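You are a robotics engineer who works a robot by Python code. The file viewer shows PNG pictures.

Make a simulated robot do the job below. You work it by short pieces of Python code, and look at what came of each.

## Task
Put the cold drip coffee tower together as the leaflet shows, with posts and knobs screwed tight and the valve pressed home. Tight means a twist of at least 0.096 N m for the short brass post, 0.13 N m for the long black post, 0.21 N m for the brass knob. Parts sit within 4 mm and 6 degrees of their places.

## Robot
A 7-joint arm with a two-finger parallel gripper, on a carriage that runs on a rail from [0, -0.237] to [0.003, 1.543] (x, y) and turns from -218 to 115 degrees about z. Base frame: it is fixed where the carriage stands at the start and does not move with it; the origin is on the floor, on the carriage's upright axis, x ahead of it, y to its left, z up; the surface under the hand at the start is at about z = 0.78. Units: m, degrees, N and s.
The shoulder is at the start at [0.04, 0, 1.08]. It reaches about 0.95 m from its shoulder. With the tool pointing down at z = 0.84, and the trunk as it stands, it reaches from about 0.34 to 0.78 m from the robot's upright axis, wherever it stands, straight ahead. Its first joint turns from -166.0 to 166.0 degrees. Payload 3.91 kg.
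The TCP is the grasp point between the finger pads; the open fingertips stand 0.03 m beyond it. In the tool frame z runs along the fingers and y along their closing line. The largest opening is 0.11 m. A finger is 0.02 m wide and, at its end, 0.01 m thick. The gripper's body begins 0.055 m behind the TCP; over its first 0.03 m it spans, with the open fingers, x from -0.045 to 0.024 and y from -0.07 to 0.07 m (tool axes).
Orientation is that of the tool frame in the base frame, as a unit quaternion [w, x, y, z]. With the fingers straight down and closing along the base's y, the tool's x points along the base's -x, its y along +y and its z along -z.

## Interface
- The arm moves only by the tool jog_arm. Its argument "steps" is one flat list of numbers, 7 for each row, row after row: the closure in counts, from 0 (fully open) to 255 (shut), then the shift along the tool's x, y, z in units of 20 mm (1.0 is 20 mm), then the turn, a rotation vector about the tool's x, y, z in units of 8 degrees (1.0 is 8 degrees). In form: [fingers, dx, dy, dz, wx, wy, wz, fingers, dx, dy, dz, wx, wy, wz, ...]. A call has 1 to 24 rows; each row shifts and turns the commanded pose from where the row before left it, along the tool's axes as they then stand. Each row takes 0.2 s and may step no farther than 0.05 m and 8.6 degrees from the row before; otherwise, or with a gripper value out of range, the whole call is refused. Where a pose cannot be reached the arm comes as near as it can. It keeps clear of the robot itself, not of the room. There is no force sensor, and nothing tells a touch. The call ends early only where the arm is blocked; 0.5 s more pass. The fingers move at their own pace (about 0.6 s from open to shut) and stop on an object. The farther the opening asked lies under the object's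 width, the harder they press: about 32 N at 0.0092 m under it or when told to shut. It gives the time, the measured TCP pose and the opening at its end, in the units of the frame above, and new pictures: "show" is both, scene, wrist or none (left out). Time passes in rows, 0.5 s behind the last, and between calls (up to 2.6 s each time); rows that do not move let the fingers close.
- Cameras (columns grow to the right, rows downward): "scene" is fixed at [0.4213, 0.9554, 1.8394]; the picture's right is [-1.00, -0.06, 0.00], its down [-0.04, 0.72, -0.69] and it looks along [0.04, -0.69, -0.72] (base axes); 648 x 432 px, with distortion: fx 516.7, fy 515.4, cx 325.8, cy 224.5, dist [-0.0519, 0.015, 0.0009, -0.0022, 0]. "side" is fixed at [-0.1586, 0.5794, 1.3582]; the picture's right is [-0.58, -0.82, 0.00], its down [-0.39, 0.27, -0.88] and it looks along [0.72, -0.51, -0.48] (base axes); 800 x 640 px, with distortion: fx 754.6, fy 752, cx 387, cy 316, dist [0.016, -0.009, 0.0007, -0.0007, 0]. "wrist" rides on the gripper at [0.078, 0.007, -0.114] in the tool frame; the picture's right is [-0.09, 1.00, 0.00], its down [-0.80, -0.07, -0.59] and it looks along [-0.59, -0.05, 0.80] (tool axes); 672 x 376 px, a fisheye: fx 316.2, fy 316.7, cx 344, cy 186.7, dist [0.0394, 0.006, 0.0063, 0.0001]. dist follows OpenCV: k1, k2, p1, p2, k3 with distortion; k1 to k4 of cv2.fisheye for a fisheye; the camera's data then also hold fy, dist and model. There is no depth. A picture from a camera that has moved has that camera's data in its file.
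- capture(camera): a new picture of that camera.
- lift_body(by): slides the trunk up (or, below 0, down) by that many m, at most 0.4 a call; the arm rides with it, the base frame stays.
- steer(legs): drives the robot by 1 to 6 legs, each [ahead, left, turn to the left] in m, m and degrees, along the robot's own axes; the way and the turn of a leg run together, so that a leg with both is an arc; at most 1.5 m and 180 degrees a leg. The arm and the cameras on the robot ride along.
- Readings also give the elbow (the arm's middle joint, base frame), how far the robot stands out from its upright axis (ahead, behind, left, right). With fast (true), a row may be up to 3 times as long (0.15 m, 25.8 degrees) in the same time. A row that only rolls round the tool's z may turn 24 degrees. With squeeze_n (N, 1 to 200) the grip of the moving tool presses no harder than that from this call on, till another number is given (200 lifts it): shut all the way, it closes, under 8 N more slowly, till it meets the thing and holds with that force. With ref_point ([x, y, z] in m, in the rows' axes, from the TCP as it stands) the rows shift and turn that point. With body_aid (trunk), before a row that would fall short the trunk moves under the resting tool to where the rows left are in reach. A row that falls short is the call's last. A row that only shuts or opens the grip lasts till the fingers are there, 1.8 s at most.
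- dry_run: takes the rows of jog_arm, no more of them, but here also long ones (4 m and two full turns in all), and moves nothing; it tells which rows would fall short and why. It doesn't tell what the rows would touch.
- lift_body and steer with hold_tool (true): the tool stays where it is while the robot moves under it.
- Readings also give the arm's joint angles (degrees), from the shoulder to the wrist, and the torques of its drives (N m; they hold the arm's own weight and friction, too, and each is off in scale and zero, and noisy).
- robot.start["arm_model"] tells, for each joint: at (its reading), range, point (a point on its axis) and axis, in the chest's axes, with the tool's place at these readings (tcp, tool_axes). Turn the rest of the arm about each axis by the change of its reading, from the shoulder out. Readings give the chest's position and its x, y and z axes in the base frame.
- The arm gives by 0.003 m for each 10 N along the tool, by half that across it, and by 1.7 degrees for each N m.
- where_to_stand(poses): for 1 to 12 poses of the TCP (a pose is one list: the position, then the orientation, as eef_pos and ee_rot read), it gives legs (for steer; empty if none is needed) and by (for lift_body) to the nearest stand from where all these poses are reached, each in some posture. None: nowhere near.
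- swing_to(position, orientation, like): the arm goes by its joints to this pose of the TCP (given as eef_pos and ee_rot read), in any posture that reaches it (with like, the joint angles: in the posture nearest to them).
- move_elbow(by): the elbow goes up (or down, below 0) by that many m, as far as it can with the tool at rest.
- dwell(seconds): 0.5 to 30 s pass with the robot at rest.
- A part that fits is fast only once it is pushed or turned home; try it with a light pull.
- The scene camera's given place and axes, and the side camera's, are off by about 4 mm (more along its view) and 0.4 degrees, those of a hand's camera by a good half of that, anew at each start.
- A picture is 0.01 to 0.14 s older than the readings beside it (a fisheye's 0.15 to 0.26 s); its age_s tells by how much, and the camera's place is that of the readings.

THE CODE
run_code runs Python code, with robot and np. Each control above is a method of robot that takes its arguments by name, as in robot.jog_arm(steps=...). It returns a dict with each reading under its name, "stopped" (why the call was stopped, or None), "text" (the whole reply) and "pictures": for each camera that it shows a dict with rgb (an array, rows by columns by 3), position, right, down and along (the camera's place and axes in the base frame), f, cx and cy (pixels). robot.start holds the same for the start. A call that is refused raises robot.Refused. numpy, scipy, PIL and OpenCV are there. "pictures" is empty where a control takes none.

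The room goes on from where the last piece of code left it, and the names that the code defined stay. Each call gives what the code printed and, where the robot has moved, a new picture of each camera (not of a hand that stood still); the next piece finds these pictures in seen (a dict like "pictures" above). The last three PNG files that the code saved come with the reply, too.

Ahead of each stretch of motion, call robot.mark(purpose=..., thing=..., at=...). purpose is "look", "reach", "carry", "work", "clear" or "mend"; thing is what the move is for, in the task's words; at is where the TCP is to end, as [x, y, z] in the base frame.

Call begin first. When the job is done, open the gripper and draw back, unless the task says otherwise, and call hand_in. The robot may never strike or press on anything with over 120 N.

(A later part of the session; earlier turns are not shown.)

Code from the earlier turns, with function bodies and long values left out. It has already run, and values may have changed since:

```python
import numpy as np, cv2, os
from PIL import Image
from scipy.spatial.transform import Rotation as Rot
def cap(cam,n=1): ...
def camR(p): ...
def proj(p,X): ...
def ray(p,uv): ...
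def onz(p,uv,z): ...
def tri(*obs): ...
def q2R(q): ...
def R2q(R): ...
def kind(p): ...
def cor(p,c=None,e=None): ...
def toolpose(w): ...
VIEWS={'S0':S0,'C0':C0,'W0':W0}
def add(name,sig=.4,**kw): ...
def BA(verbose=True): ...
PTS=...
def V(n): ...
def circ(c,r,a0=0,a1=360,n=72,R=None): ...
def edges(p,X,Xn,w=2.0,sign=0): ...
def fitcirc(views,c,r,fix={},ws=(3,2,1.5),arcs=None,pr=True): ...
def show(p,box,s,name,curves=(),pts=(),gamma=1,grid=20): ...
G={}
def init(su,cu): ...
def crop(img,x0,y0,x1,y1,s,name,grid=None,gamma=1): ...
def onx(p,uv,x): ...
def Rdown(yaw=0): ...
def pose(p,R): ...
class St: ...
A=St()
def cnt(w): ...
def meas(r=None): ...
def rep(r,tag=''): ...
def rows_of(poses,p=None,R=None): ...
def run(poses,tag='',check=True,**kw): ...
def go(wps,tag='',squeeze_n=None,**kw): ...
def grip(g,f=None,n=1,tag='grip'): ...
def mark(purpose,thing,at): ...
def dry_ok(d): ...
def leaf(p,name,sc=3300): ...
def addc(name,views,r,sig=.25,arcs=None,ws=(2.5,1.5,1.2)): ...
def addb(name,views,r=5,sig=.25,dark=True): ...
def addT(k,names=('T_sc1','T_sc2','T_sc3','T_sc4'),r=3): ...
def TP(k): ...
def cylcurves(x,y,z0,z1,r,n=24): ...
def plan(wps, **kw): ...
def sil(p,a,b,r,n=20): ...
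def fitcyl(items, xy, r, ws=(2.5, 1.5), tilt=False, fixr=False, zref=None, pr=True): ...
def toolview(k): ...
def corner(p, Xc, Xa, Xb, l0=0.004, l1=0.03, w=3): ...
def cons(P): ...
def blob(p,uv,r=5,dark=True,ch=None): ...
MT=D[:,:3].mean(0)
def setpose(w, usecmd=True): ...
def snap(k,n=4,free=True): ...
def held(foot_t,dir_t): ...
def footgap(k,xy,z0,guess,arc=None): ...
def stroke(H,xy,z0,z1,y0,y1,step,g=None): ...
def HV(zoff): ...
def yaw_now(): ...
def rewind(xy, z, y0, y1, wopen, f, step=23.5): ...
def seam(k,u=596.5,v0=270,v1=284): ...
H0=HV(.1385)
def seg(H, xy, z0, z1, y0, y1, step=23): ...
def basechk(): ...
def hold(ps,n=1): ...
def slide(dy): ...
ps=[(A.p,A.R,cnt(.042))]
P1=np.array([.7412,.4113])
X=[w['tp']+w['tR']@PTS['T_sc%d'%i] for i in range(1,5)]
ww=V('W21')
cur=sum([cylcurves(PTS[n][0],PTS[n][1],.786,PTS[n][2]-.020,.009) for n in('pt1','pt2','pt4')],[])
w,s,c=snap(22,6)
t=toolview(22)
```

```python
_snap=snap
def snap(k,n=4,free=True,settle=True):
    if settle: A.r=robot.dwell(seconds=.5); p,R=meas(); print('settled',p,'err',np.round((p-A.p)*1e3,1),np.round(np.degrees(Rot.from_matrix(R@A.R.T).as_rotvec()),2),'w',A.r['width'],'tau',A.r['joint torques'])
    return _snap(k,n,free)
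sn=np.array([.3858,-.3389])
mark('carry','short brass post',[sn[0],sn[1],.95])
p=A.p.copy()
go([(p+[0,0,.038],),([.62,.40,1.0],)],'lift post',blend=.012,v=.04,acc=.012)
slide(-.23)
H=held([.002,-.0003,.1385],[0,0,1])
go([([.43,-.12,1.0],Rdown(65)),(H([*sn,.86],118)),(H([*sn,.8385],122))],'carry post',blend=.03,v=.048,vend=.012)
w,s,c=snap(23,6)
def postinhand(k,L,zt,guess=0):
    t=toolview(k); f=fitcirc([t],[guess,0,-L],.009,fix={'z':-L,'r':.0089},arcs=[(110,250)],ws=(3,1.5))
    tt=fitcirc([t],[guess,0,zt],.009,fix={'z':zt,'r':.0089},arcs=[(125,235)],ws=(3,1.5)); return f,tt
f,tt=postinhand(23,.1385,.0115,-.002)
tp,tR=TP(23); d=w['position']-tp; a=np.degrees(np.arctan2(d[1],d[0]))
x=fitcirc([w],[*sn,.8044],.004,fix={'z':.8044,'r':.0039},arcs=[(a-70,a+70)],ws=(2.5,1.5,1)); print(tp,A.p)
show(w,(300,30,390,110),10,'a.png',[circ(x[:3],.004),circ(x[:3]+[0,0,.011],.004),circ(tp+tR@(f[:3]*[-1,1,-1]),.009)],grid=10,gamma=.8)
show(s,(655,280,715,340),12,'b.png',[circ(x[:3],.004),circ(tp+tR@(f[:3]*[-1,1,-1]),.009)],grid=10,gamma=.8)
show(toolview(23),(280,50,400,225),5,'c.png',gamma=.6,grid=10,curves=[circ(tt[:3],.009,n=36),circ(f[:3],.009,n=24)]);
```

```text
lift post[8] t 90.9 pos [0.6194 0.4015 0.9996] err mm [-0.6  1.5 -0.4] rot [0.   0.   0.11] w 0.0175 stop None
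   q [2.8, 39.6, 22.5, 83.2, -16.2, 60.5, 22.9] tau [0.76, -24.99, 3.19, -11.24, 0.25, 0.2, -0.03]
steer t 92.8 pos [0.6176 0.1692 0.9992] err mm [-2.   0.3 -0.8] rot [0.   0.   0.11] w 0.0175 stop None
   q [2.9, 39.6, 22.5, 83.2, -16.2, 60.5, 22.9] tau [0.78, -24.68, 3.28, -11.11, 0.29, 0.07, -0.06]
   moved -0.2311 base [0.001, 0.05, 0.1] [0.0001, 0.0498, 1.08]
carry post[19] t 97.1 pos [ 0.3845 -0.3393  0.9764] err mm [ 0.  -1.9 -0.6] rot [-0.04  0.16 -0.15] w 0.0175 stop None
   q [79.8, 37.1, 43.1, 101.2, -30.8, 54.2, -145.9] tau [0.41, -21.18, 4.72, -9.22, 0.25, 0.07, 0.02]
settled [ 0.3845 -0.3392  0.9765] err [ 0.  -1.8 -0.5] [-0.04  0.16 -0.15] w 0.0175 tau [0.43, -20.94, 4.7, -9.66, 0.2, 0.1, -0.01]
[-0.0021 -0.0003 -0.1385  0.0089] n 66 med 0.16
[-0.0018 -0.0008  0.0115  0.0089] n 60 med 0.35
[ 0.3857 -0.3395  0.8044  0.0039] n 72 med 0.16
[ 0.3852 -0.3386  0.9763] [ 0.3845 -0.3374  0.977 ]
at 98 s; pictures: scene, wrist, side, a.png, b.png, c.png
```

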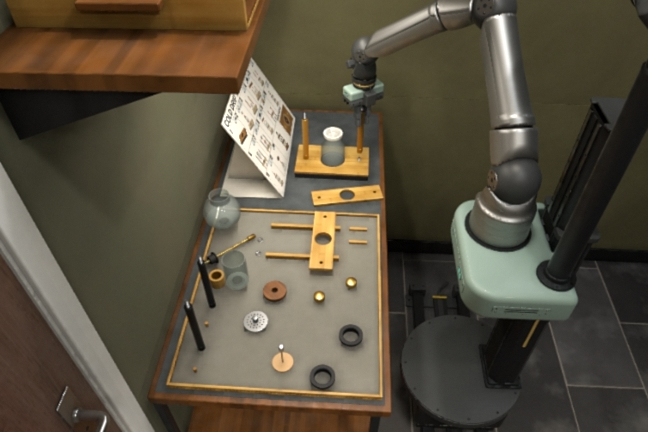

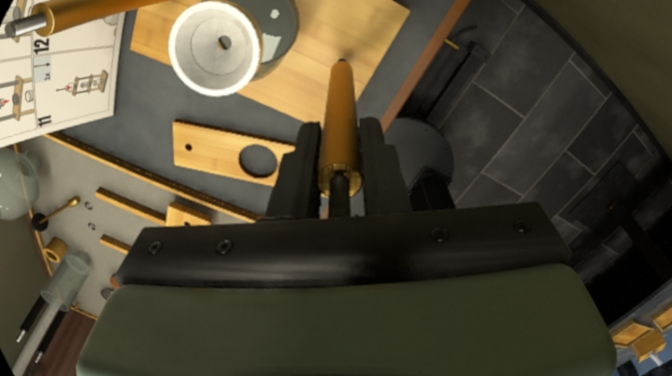

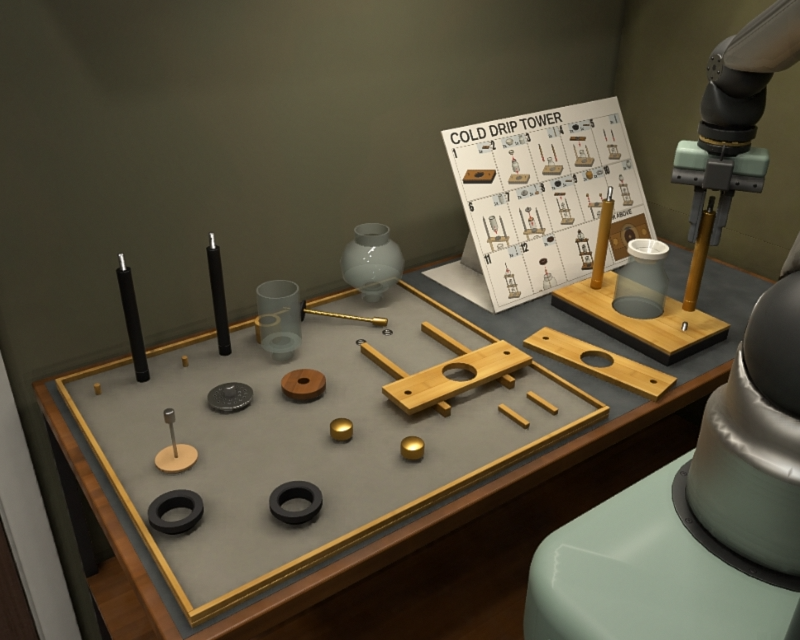

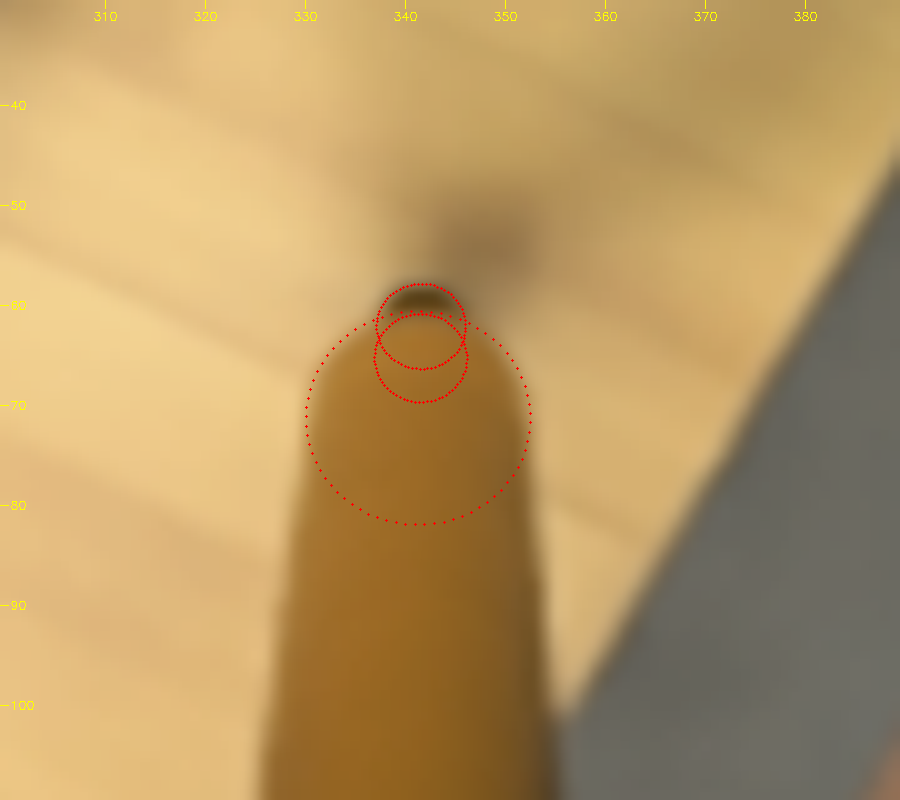

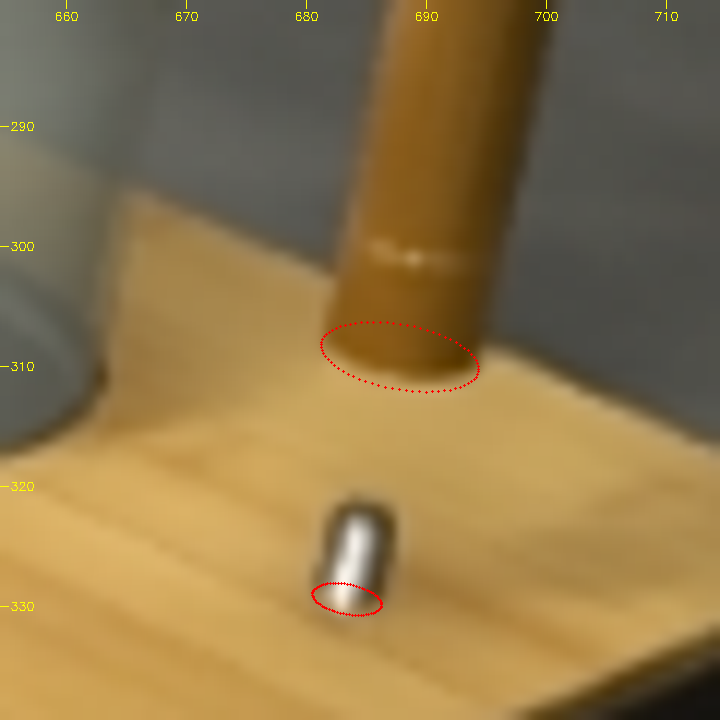

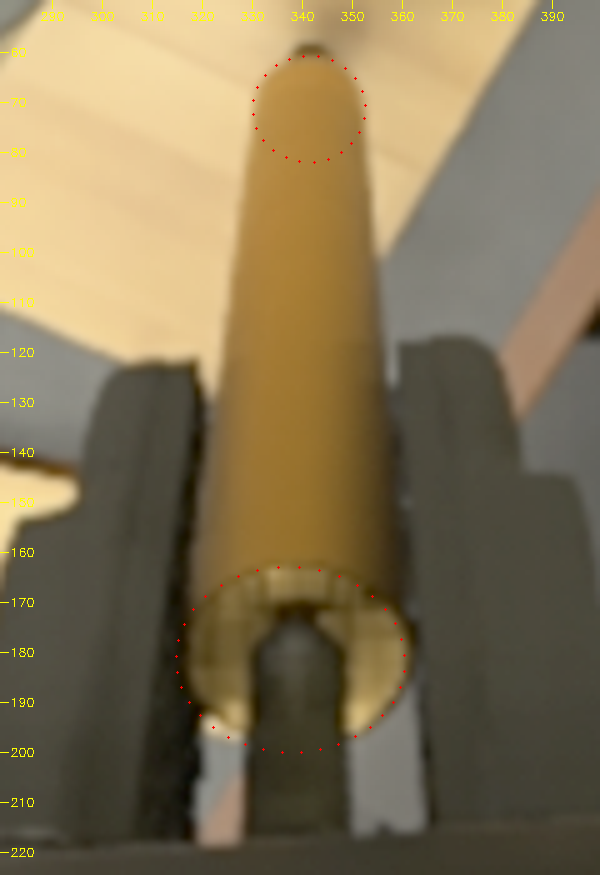

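```python
sn=np.array([.3849,-.3382])
H=held([.0021,-.0003,.1385],[0,0,1])
go([H([*sn,.824],135),H([*sn,.8095],135)],'onto stud',v=.006,wv=6,blend=.003,vend=.003)
r=A.r
mark('work','short brass post',[sn[0],sn[1],.943])
s=cor(cap('side',4)); a1=show(s,(660,295,710,345),10,None,[circ([.3857,-.3395,.8044],.009)],grid=10,gamma=.8)
Image.fromarray(a1).save('a.png')
ps=stroke(H,sn,.8095,.8082,135,-225,23); print(robot.dry_run(steps=rows_of(ps))['text'])
```

```text
onto stud[6] t 98.9 pos [ 0.3822 -0.338   0.9472] err mm [-1.  -1.1 -0.8] rot [ 0.11 -0.04 -0.03] w 0.0177 stop None
   q [80.8, 40.3, 44.1, 102.7, -35.0, 51.5, -155.8] tau [1.14, -20.39, 4.72, -7.29, 0.13, 0.2, 0.0]
every row is in reach
at 99 s; pictures: scene, wrist, side, a.png
```

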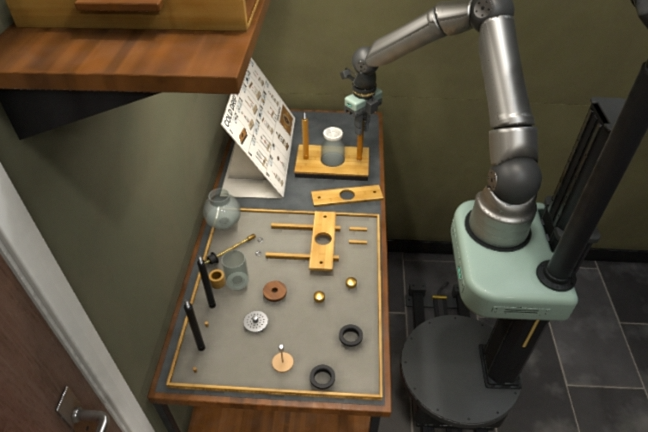

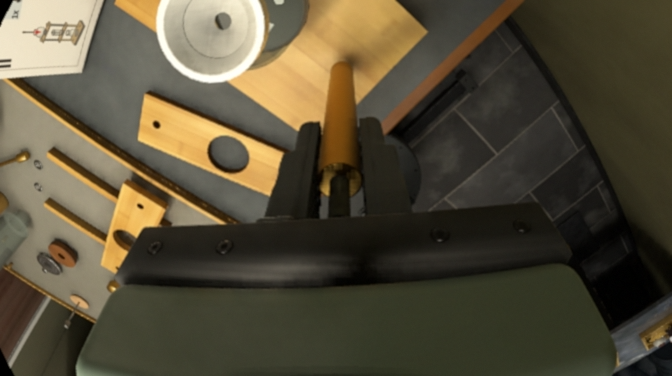

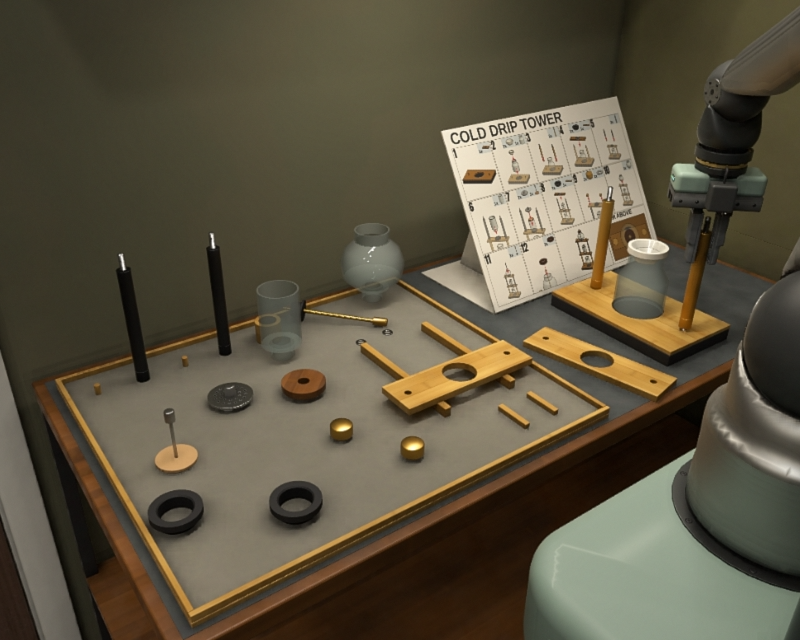

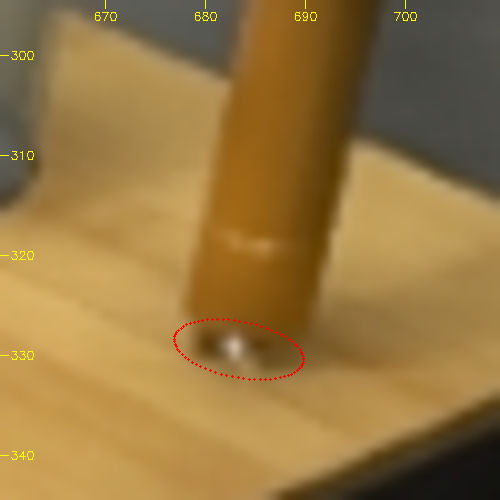

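```python
run(ps,'screw')
s=cor(cap('side',4)); a2=show(s,(660,295,710,345),10,None,[circ([.3857,-.3395,.8044],.009)],grid=10,gamma=.8)
Image.fromarray(np.hstack([a1,a2])).save('a.png'); basechk()
```

```text
screw[16] t 102.5 pos [ 0.3841 -0.3385  0.9468] err mm [ 0.9 -1.6  0.1] rot [-0.19 -0.17  0.08] w 0.0172 stop None
   q [17.2, 39.5, -42.2, 102.9, 33.6, 50.6, 150.0] tau [-0.25, -19.78, -2.72, -7.56, 0.23, 0.8, -0.02]
   base corners [ 0.82 -0.57] [ 0.17 -0.46]
at 103 s; pictures: scene, wrist, side, a.png
```

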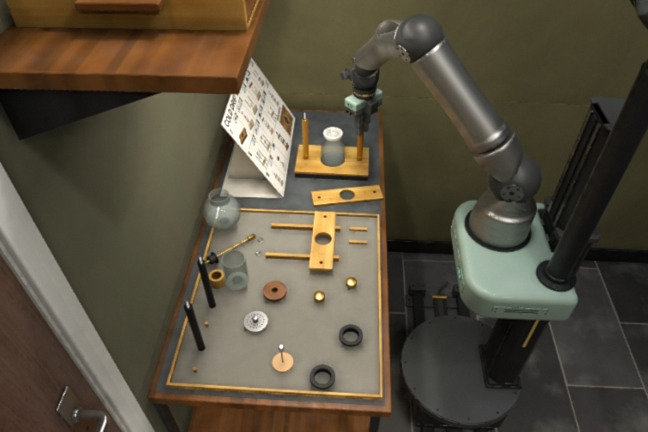

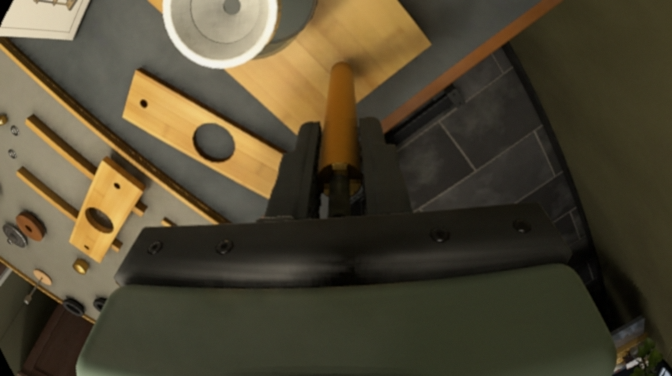

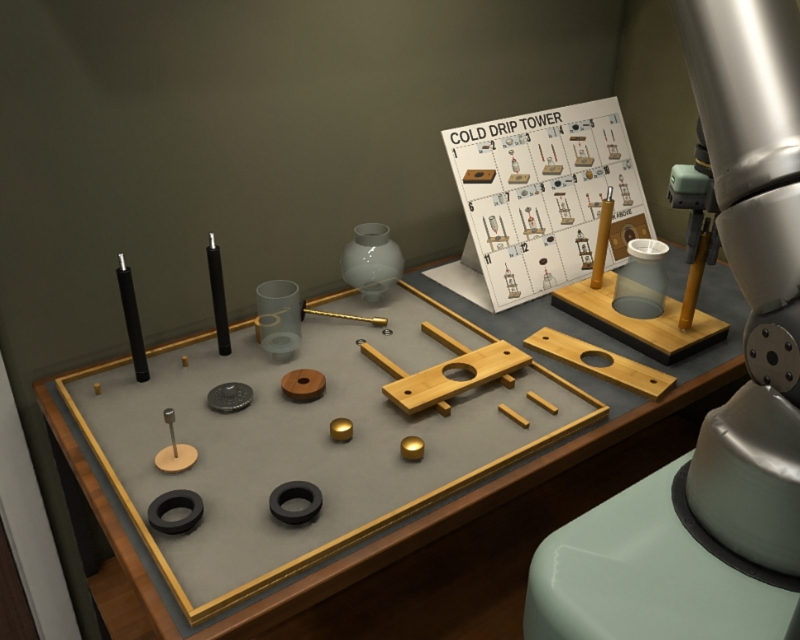

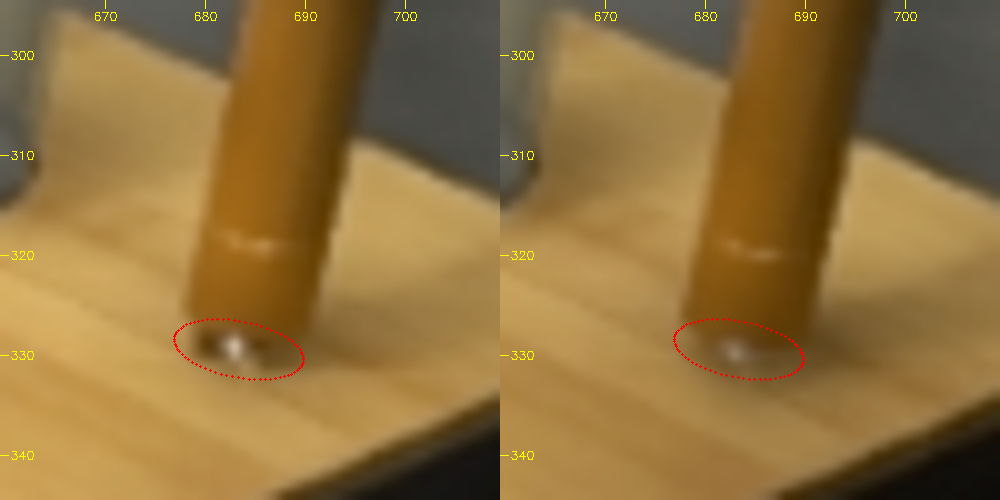

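```python
sn=np.array([.3854,-.3387])
rewind(sn,.8085+.1385,-225,138,.03,13)
w,s,c=snap(24,4,False,settle=False); f,tt=postinhand(24,.1385,.0115,0)
run(stroke(H0,sn,.8085,.8072,138,-228,23.2),'screw')
rewind(sn,.8072+.1385,-228,138,.03,13)
run(stroke(H0,sn,.8072,.8060,138,-228,23.2),'screw')
s=cor(cap('side',4)); a3=show(s,(660,295,710,345),10,None,[circ([.3857,-.3395,.8044],.009)],grid=10,gamma=.8)
Image.fromarray(np.hstack([a2,a3])).save('a.png'); basechk()
```

```text
rewind[19] t 108.2 pos [ 0.3849 -0.3393  0.9454] err mm [-0.5 -0.6 -1.6] rot [ 0.07 -0.15  0.06] w 0.0175 stop None
   q [80.2, 40.6, 43.5, 102.2, -34.8, 51.5, -159.2] tau [-0.55, -20.75, 4.99, -6.81, 0.48, 0.46, 0.02]
[ 0.0011 -0.     -0.1385  0.0089] n 72 med 0.06
[ 0.0013 -0.0002  0.0115  0.0089] n 57 med 0.14
screw[16] t 111.9 pos [ 0.385  -0.3394  0.9445] err mm [-0.4 -0.7 -1.2] rot [-0.05 -0.1  -0.31] w 0.0175 stop None
   q [16.4, 40.7, -43.6, 102.3, 35.3, 51.4, 152.3] tau [-1.02, -20.59, -2.51, -7.83, 0.38, 0.81, 0.02]
rewind[19] t 116.9 pos [ 0.3846 -0.3391  0.9443] err mm [-0.8 -0.4 -1.4] rot [-0.15 -0.07 -0.09] w 0.0174 stop None
   q [80.5, 40.9, 44.0, 102.4, -35.7, 51.5, -158.3] tau [-0.33, -20.04, 5.69, -7.26, 0.54, 0.32, -0.05]
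screw[16] t 120.5 pos [ 0.3858 -0.3387  0.9423] err mm [ 0.4  0.  -2.2] rot [-0.2  -0.16  0.1 ] w 0.0174 stop None
   q [17.2, 40.4, -42.3, 102.5, 34.4, 50.5, 152.7] tau [-0.96, -19.81, -1.55, -8.44, 0.45, 0.34, 0.0]
   base corners [ 0.83 -0.58] [ 0.13 -0.46]
at 121 s; pictures: scene, wrist, side, a.png
```

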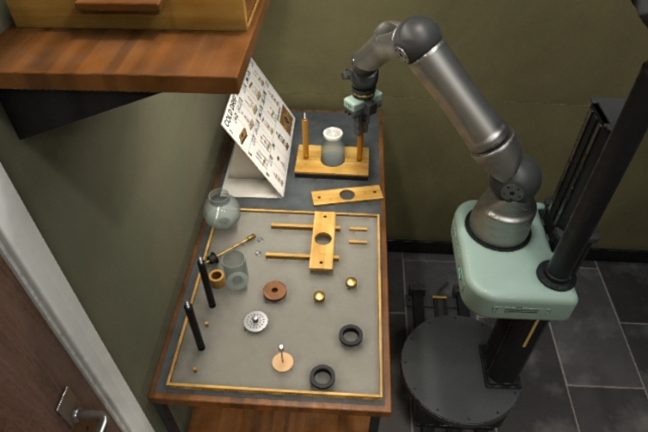

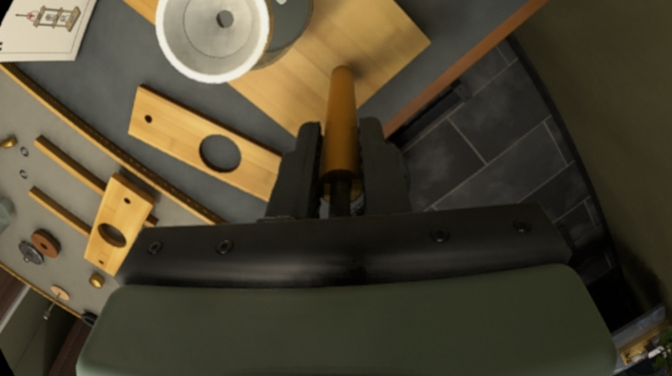

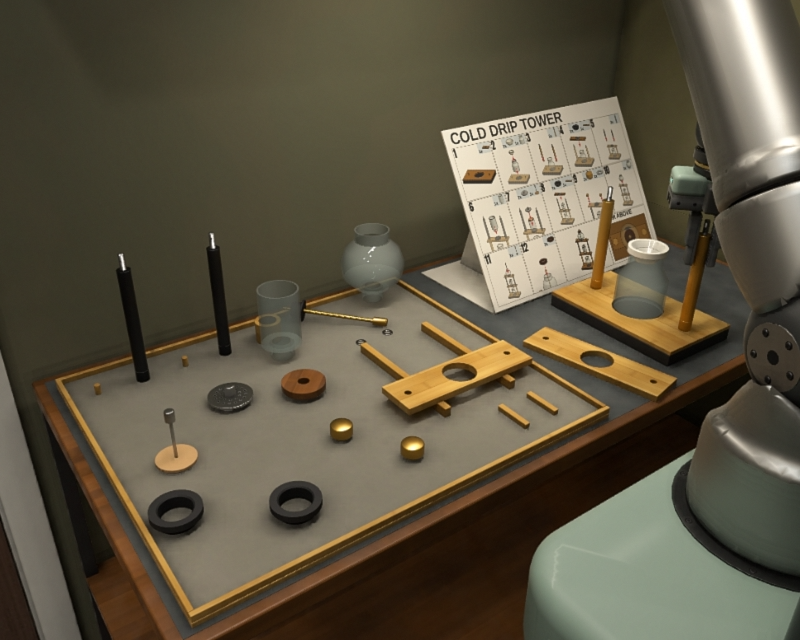

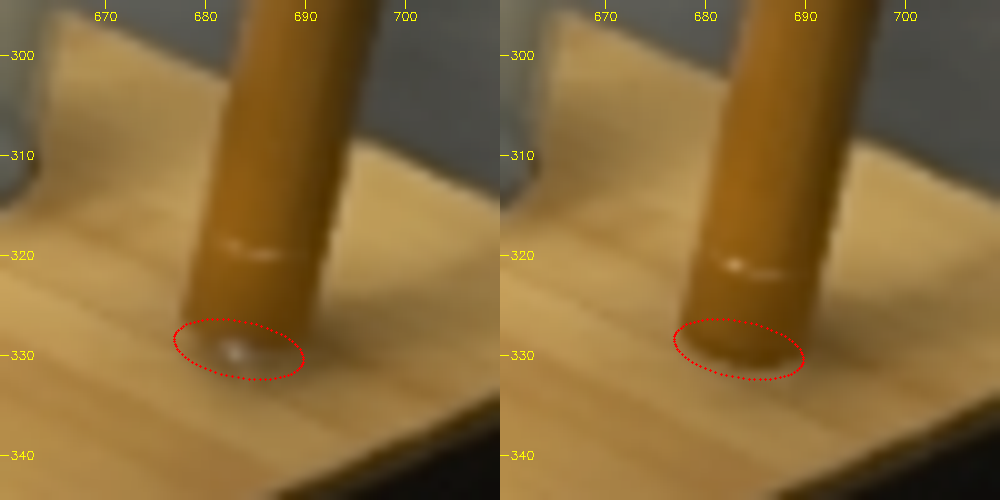

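```python
def finish(xy,z,H,y0,y1,parts,thr,pitch=.0015):
    y=y0
    for d in parts:
        d=min(d,y-y1)
        if d<12: break
        r=run(seg(H,xy,z,z-pitch*d/360,y,y-d),'screw'); y-=d; z-=pitch*d/360; print('   yaw',y,'tau7',r['joint torques'][6])
        if r['joint torques'][6]>thr: return True,y,z
    return False,y,z
sn=np.array([.3851,-.3388])
rewind(sn,.8060+.1385,-228,138,.03,24)
ok,y,z=finish(sn,.8060,H0,138,-235,[220,75,78],.08); print(ok,y,z)
s=cor(cap('side',4)); a4=show(s,(660,295,710,345),10,None,[circ([.3857,-.3395,.8044],.009)],grid=10,gamma=.8)
Image.fromarray(np.hstack([a3,a4])).save('a.png'); basechk()
```

```text
rewind[19] t 125.3 pos [ 0.3858 -0.3387  0.9418] err mm [ 0.7  0.1 -2.7] rot [0.04 0.11 0.31] w 0.0176 stop None
   q [80.5, 41.2, 44.1, 102.2, -35.9, 51.6, -158.4] tau [-0.56, -19.89, 5.68, -7.17, 0.66, 0.42, -0.08]
screw[12] t 128.1 pos [ 0.385  -0.3397  0.9426] err mm [-0.1 -0.9 -1. ] rot [-0.24 -0.1  -0.13] w 0.0173 stop None
   q [41.2, 33.5, -9.3, 102.4, 7.2, 44.5, 28.0] tau [-0.78, -21.44, 0.76, -8.15, 0.52, 0.53, -0.03]
   yaw -82 tau7 -0.03
screw[5] t 129.4 pos [ 0.3846 -0.3394  0.9423] err mm [-0.5 -0.6 -1. ] rot [-0.11 -0.02  0.07] w 0.0175 stop None
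   q [27.9, 36.0, -27.1, 102.4, 21.5, 46.7, 91.4] tau [-0.98, -19.35, -0.28, -7.4, 0.41, 0.71, -0.01]
   yaw -157 tau7 -0.01
screw[5] t 130.6 pos [ 0.3849 -0.3388  0.9415] err mm [-0.2  0.  -1.4] rot [-0.05  0.15  0.49] w 0.0178 stop None
   q [15.7, 41.5, -44.6, 102.2, 36.3, 51.7, 157.9] tau [-0.98, -20.75, -2.51, -8.95, 0.73, 0.15, 0.12]
   yaw -235 tau7 0.12
True -235 0.8044458333333333
   base corners [ 0.79 -0.56] [ 0.22 -0.41]
at 131 s; pictures: scene, wrist, side, a.png
```

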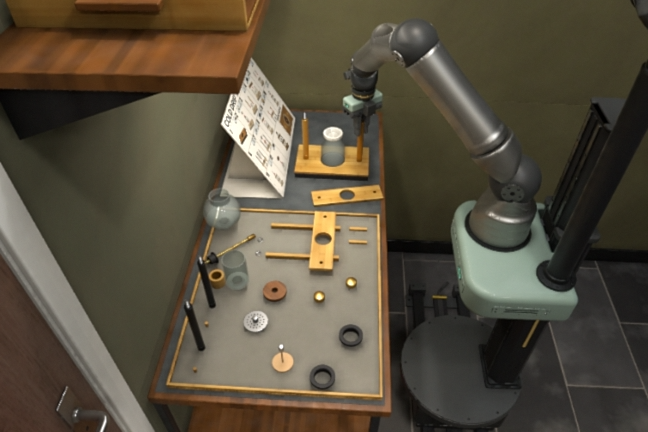

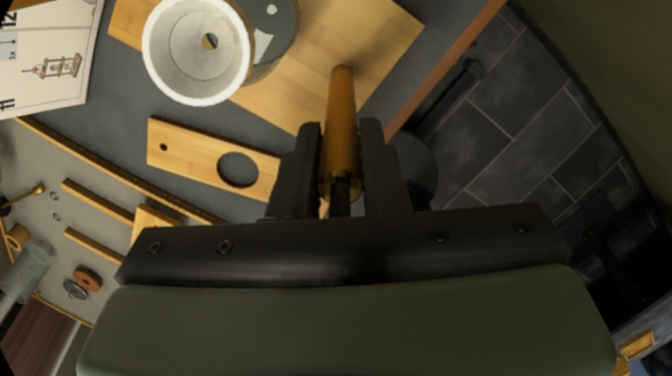

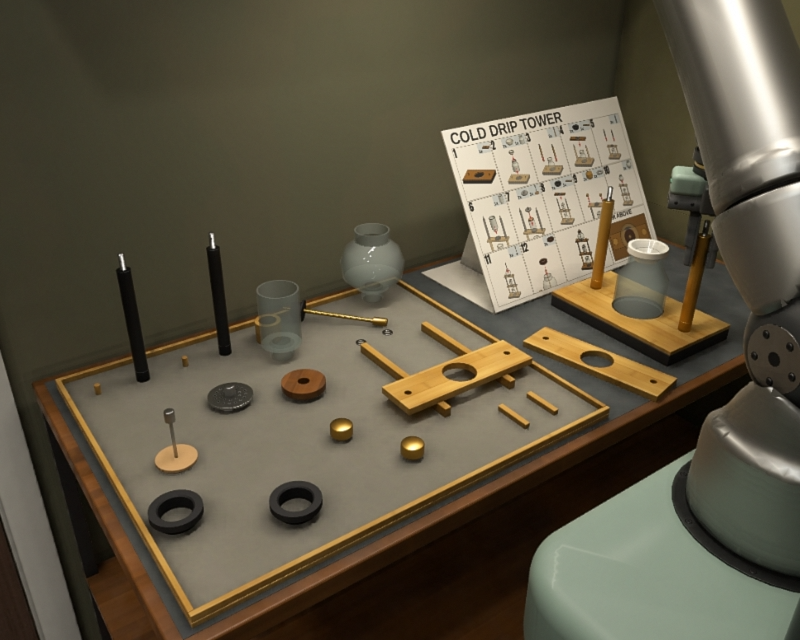

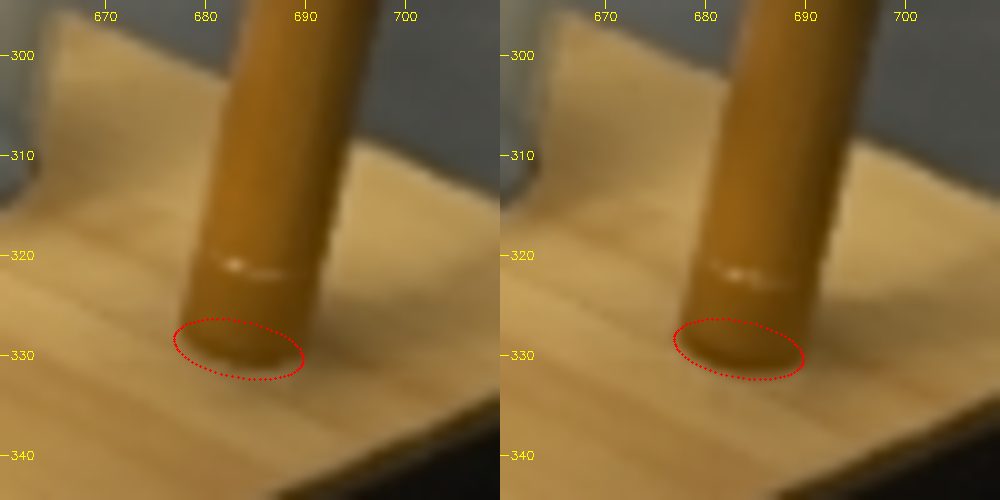

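```python
ps=stroke(H0,sn,z,z,y,y-12,4); print(robot.dry_run(steps=rows_of(ps))['text'])
r=run(ps,'tighten',squeeze_n=28); y-=12
basechk()
```

```text
every row is in reach
tighten[3] t 131.4 pos [ 0.3848 -0.3386  0.9415] err mm [-0.3  0.2 -1.4] rot [0.   0.   0.41] w 0.0177 stop None
   q [14.0, 42.7, -47.3, 102.4, 38.8, 52.6, 168.2] tau [0.11, -19.11, -2.76, -7.87, 0.59, 0.25, 0.06]
   base corners [ 0.79 -0.57] [ 0.2  -0.43]
at 131 s; pictures: scene, wrist, side
```

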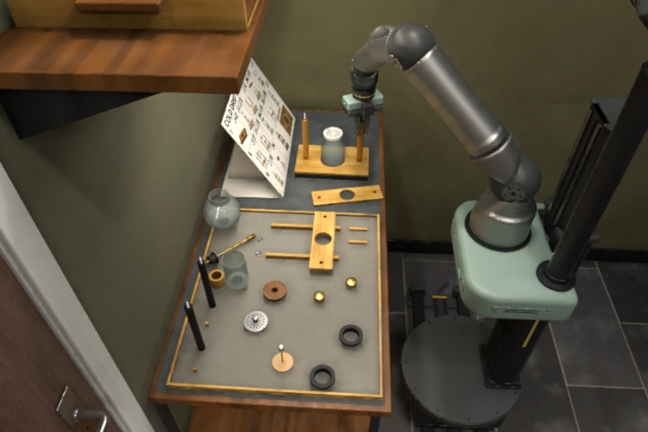

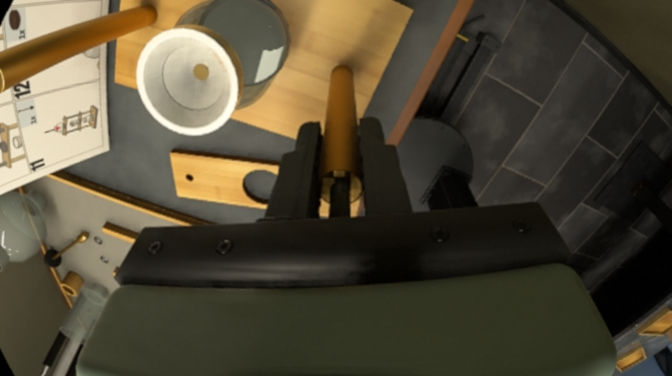

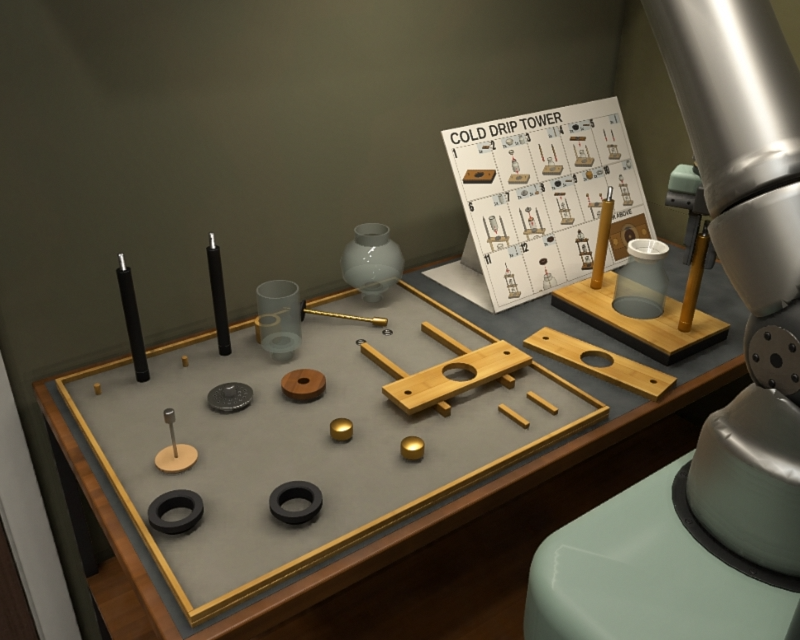

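```python
def taus(n=3):
    T=[]
    for i in range(n):
        A.r=robot.dwell(seconds=.5); T.append(A.r['joint torques']); p,R=meas(); print(A.r['joint torques'],np.round(np.degrees(Rot.from_matrix(R@A.R.T).as_rotvec()),2),A.r['joint angles'][6])
    return np.mean(T,0)
print(taus(3))
print([ (t[:6],r['joint torques'][6]) for t,p,R,r in A.log])
```

```text
[-0.16, -19.51, -2.64, -7.56, 0.48, 0.21, 0.1] [0.   0.   0.26] 168.3
[-0.24, -19.45, -2.67, -7.53, 0.47, 0.2, 0.09] [0.   0.   0.26] 168.3
[-0.13, -19.48, -2.58, -7.42, 0.48, 0.2, 0.09] [-0.06 -0.1   0.16] 168.3
[ -0.1767 -19.48    -2.63    -7.5033   0.4767   0.2033   0.0933]
[('steer', -0.03), ('over c', -0.03), ('down[6', -0.03), ('grip[1', -0.02), ('carry ', 0.0), ('set ca', 0.02), ('open[2', -0.03), ('to fun', -0.05), ('grip[1', -0.01), ('carry ', -0.01), ('seat f', 0.0), ('open[2', 0.0), ('to pos', 0.01), ('onto p', 0.01), ('grip[1', -0.02), ('carry ', -0.01), ('onto s', -0.01), ('meet t', -0.04), ('screw[', 0.01), ('rewind', -0.02), ('screw[', -0.03), ('rewind', 0.0), ('screw[', -0.02), ('rewind', -0.04), ('screw[', -0.08), ('snug[4', -0.01), ('rewind', 0.03), ('screw[', 0.08), ('tighte', 0.14), ('tighte', 0.17), ('open[1', 0.02), ('to tra', -0.05), ('steer', -0.02), ('onto p', 0.02), ('grip[3', -0.02), ('lift p', -0.03), ('steer', -0.06), ('carry ', 0.02), ('onto s', 0.0), ('screw[', -0.02), ('rewind', 0.02), ('screw[', 0.02), ('rewind', -0.05), ('screw[', 0.0), ('rewind', -0.08), ('screw[', -0.03), ('screw[', -0.01), ('screw[', 0.12), ('tighte', 0.06)]
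at 133 s; pictures: scene, wrist, side
```

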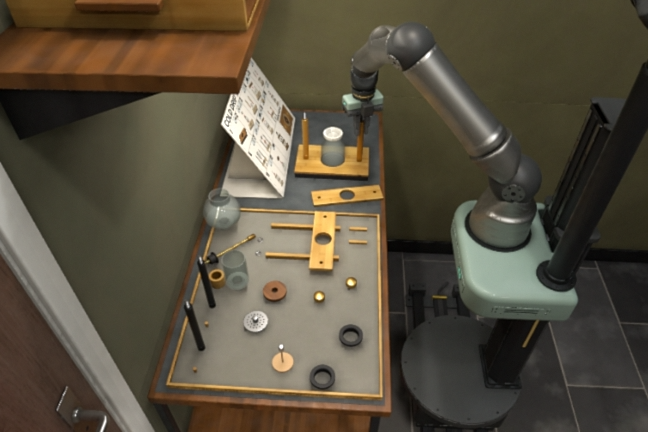

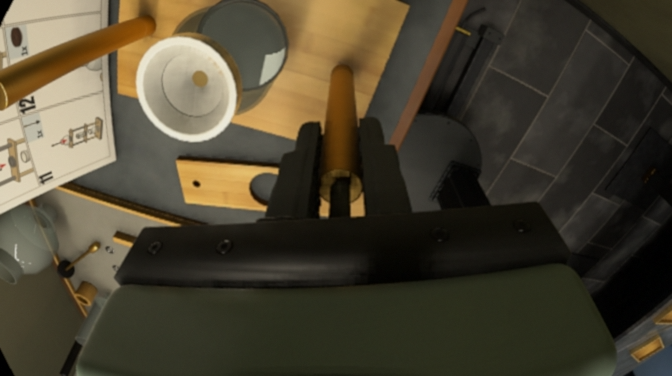

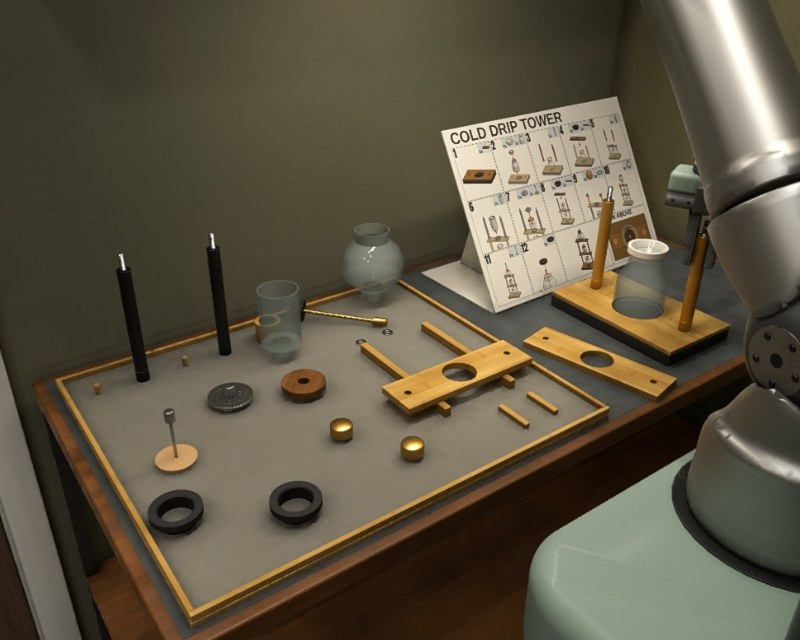

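```python
rewind(sn,z+.1385,y,-180,.028,28); y=-180
r=run(stroke(H0,sn,z,z,y,y-24,6),'tighten'); y-=24
print(taus(1)); basechk()
```

```text
rewind[6] t 134.9 pos [ 0.385  -0.3393  0.9411] err mm [-0.1 -0.5 -1.8] rot [-0.34 -0.    0.46] w 0.0175 stop None
   q [23.8, 37.4, -32.6, 102.4, 26.0, 47.8, 110.7] tau [0.02, -20.0, -1.16, -7.84, 0.28, 0.61, -0.03]
tighten[4] t 136.1 pos [ 0.3847 -0.3391  0.9411] err mm [-0.4 -0.3 -1.8] rot [-0.09  0.14  0.57] w 0.0175 stop None
   q [19.9, 39.1, -38.4, 102.4, 30.9, 49.4, 130.8] tau [-0.49, -20.57, -2.1, -7.66, 0.55, 0.74, 0.24]
[-0.22, -20.79, -1.95, -7.5, 0.45, 0.62, 0.18] [-0.09  0.14  0.46] 130.9
[ -0.22 -20.79  -1.95  -7.5    0.45   0.62   0.18]
   base corners [ 0.75 -0.54] [ 0.17 -0.45]
at 137 s; pictures: scene, wrist, side
```

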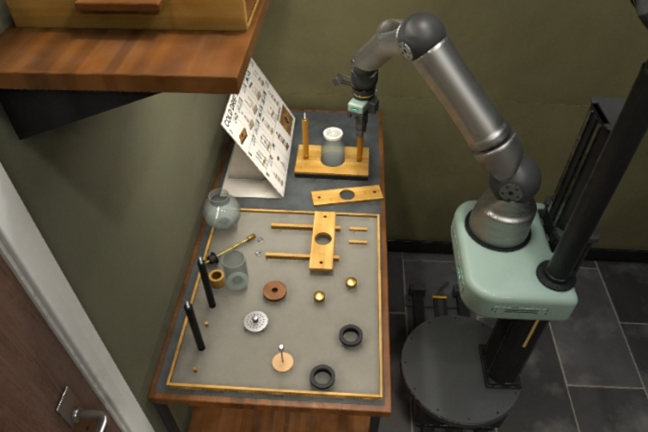

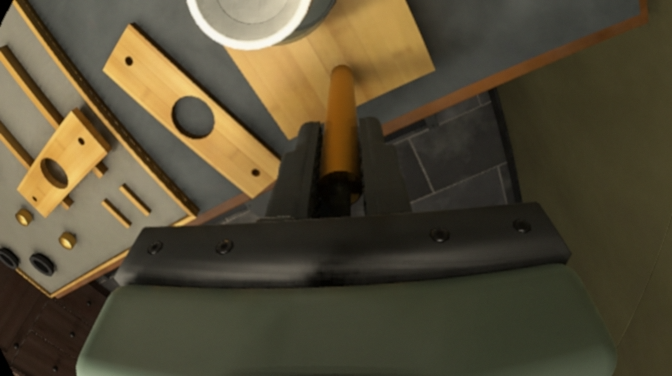

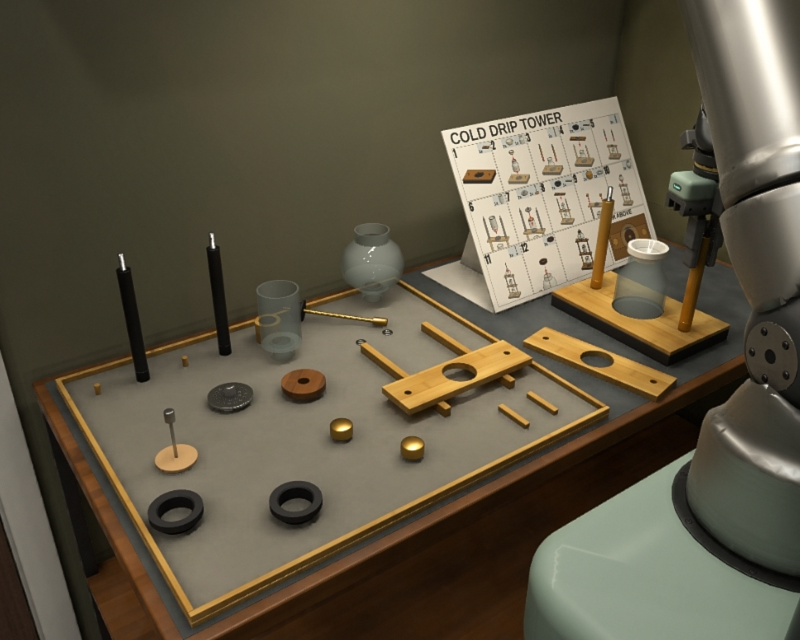

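```python
def goy(wps,tag='',wv=20,**kw):
    # waypoints with the tool straight down: (p,yaw,grip); yaw is unwrapped, long turns are split
    out=[]; p0=A.p; y0=A.yaw
    for w_ in wps:
        p1=np.array(w_[0],float); y1=y0 if len(w_)<2 or w_[1] is None else w_[1]; g=w_[2] if len(w_)>2 else None
        n=int(abs(y1-y0)//170)+1
        for i in range(n): out.append((p0+(p1-p0)*(i+1)/n,Rdown(y0+(y1-y0)*(i+1)/n),g))
        p0,y0=p1,y1
    r=go(out,tag,wv=wv,**kw); A.yaw=y0; return r
A.yaw=y
for n in('hB1','hB2'): fitcirc([V('W7'),V('W1'),V('S0')] if n=='hB1' else [V('W0'),V('W1'),V('S0')],PTS[n],.0045,ws=(2,1.5))
d=PTS['hB1']-PTS['hB2']; yB=np.degrees(np.arctan2(d[1],d[0])); d/=np.linalg.norm(d); gB=(PTS['hB1']+PTS['hB2'])/2-.025*d; print(yB,gB)
mark('clear','short brass post',[sn[0],sn[1],1.02])
run([(A.p,A.R,cnt(.04))],'open')
A.p=A.p+[0,-.0004,-.0006]
mark('reach','shelf',[gB[0],gB[1],.812])
goy([([sn[0],sn[1],1.03],-130),([gB[0],gB[1],1.0],-40,cnt(.082)),([gB[0],gB[1],.87],yB),([gB[0],gB[1],.812],yB)],'to shelf',blend=.035,v=.048,vend=.009)
grip(255,25)
w,s,c=snap(25,6,settle=False)
t=toolview(25); tp,tR=TP(25); zs=PTS['hB1'][2]-tp[2]; print(tp,zs)
hc=fitcirc([t],[.025,0,zs],.0231,ws=(3,2,1.5),fix={'z':zs}); hn=fitcirc([t],[-.06,0,zs],.0045,ws=(3,2,1.5),fix={'z':zs})
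show(t,(220,0,470,225),4.5,'a.png',[circ(hc[:3],hc[3]),circ(hn[:3],hn[3],n=24)],gamma=.8);
```

```text
[ 0.5033 -0.1761  0.7885  0.0043] n 190 med 0.09
[ 0.3373 -0.2106  0.7883  0.0043] n 216 med 0.08
11.748448479027132 [ 0.3958 -0.1985  0.7882]
open[1] t 137.1 pos [ 0.3858 -0.3375  0.9403] err mm [ 0.7  1.3 -2.6] rot [-0.09  0.14 -0.01] w 0.0405 stop None
   q [19.7, 39.1, -38.5, 102.5, 31.0, 49.4, 131.3] tau [0.29, -20.62, -2.83, -8.61, 0.28, 0.12, 0.01]
Traceback (most recent call last):
  File "code51", line 18, in <module>
    goy([([sn[0],sn[1],1.03],-130),([gB[0],gB[1],1.0],-40,cnt(.082)),([gB[0],gB[1],.87],yB),([gB[0],gB[1],.812],yB)],'to shelf',blend=.035,v=.048,vend=.009)
    ~~~^^^^^^^^^^^^^^^^^^^^^^^^^^^^^^^^^^^^^^^^^^^^^^^^^^^^^^^^^^^^^^^^^^^^^^^^^^^^^^^^^^^^^^^^^^^^^^^^^^^^^^^^^^^^^^^^^^^^^^^^^^^^^^^^^^^^^^^^^^^^^^^^^^^^^
  File "code51", line 10, in goy
    r=go(out,tag,wv=wv,**kw); A.yaw=y0; return r
  File "code9", line 55, in go
    return run(plan(wps,**kw),tag,**ex)
  File "code9", line 50, in run
    r=robot.jog_arm(steps=rows,**kw); A.p,A.R,A.g=ch[-1][0].copy(),ch[-1][1].copy(),ch[-1][2]; rep(r,tag+f'[{len(ch)}]')
Refused: row 2 steps farther than a row can; nothing moved
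at 137 s; pictures: scene, wrist, side
```

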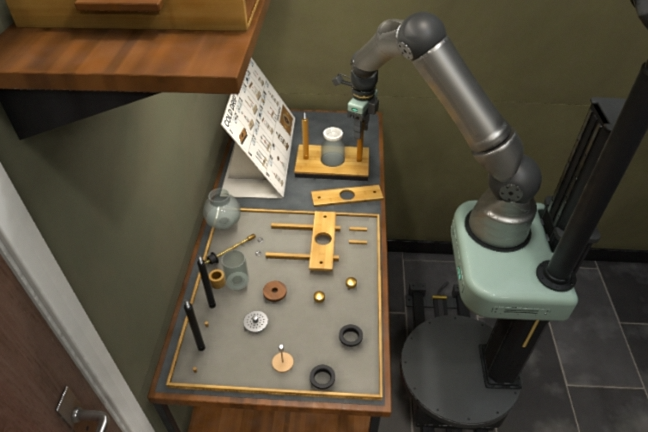

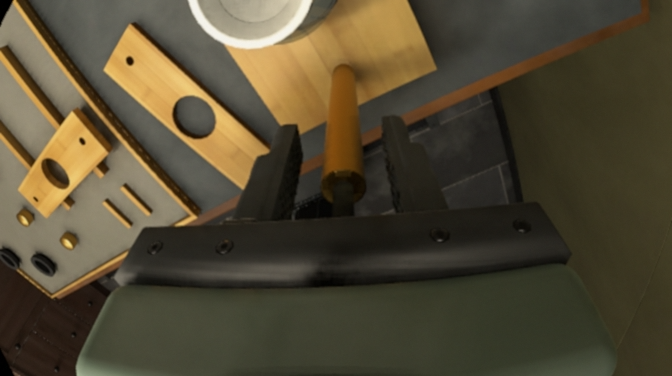

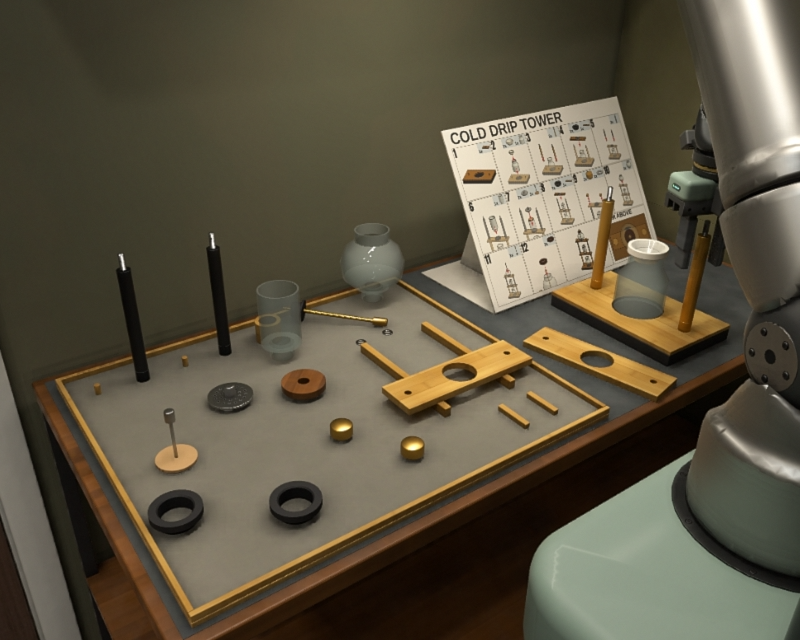

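```python
def goy(wps,tag='',roll=None,squeeze_n=None,wv=8.4,**kw):
    # tool straight down; waypoints (p,yaw,grip) with unwrapped yaw; roll: yaw to reach first by pure rolls
    pre=[]; p_,R_=A.p,A.R; y0=A.yaw
    if roll is not None:
        n=int(np.ceil(abs(roll-y0)/23.5)); pre=[(A.p,Rdown(y0+(roll-y0)*(i+1)/n),A.g) for i in range(n)]; y0=roll; A.R=Rdown(y0)
    out=[]; p0=A.p
    for w_ in wps:
        p1=np.array(w_[0],float); y1=y0 if len(w_)<2 or w_[1] is None else w_[1]; g=w_[2] if len(w_)>2 else None
        n=int(abs(y1-y0)//170)+1
        for i in range(n): out.append((p0+(p1-p0)*(i+1)/n,Rdown(y0+(y1-y0)*(i+1)/n),g))
        p0,y0=p1,y1
    ps=pre+plan(out,wv=wv,**kw); A.R=R_
    r=run(ps,tag,**({} if squeeze_n is None else {'squeeze_n':squeeze_n})); A.yaw=y0; return r
print(toolpose(seen['wrist'])[0],A.r['eef_pos'],A.p)
A.p=A.p+[0,.0004,-.001]
goy([([sn[0],sn[1],1.03],-70),([gB[0],gB[1],1.0],-30,cnt(.082)),([gB[0],gB[1],.86],yB),([gB[0],gB[1],.8125],yB)],'to shelf',roll=-90,blend=.03,v=.048,vend=.009)
grip(255,25)
w,s,c=snap(25,6,settle=False)
t=toolview(25); tp,tR=TP(25); zs=PTS['hB1'][2]-tp[2]; print(tp,zs)
hc=fitcirc([t],[.025,0,zs],.0231,ws=(3,2,1.5),fix={'z':zs}); hn=fitcirc([t],[-.06,0,zs],.0045,ws=(3,2,1.5),fix={'z':zs})
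show(t,(220,0,470,225),4.5,'a.png',[circ(hc[:3],hc[3]),circ(hn[:3],hn[3],n=24)],gamma=.8);
```

```text
[ 0.3858 -0.3391  0.9412] [0.3858, -0.3375, 0.9403] [ 0.3851 -0.3392  0.9423]
to shelf[22] t 141.9 pos [ 0.3953 -0.1969  0.8119] err mm [-0.5  1.6 -0.6] rot [0.08 0.35 0.07] w 0.0826 stop None
   q [40.4, 41.0, 6.8, 119.6, -13.3, 20.4, -34.6] tau [0.22, -20.75, 1.3, -5.43, 0.15, 0.07, 0.01]
grip[1] t 142.8 pos [ 0.3953 -0.1974  0.8116] err mm [-0.5  1.1 -0.9] rot [ 0.13 -0.1   0.07] w 0.0593 stop None
   q [40.7, 41.0, 7.0, 119.7, -13.3, 20.0, -34.8] tau [1.07, -20.48, 1.83, -5.65, 0.19, 0.12, -0.04]
[ 0.3956 -0.198   0.8119] -0.023638979617018552
[ 0.0246 -0.0002 -0.0236  0.0234] n 71 med 0.17
[-0.0605  0.0001 -0.0236  0.0047] n 72 med 0.07
at 143 s; pictures: scene, wrist, side, a.png
```

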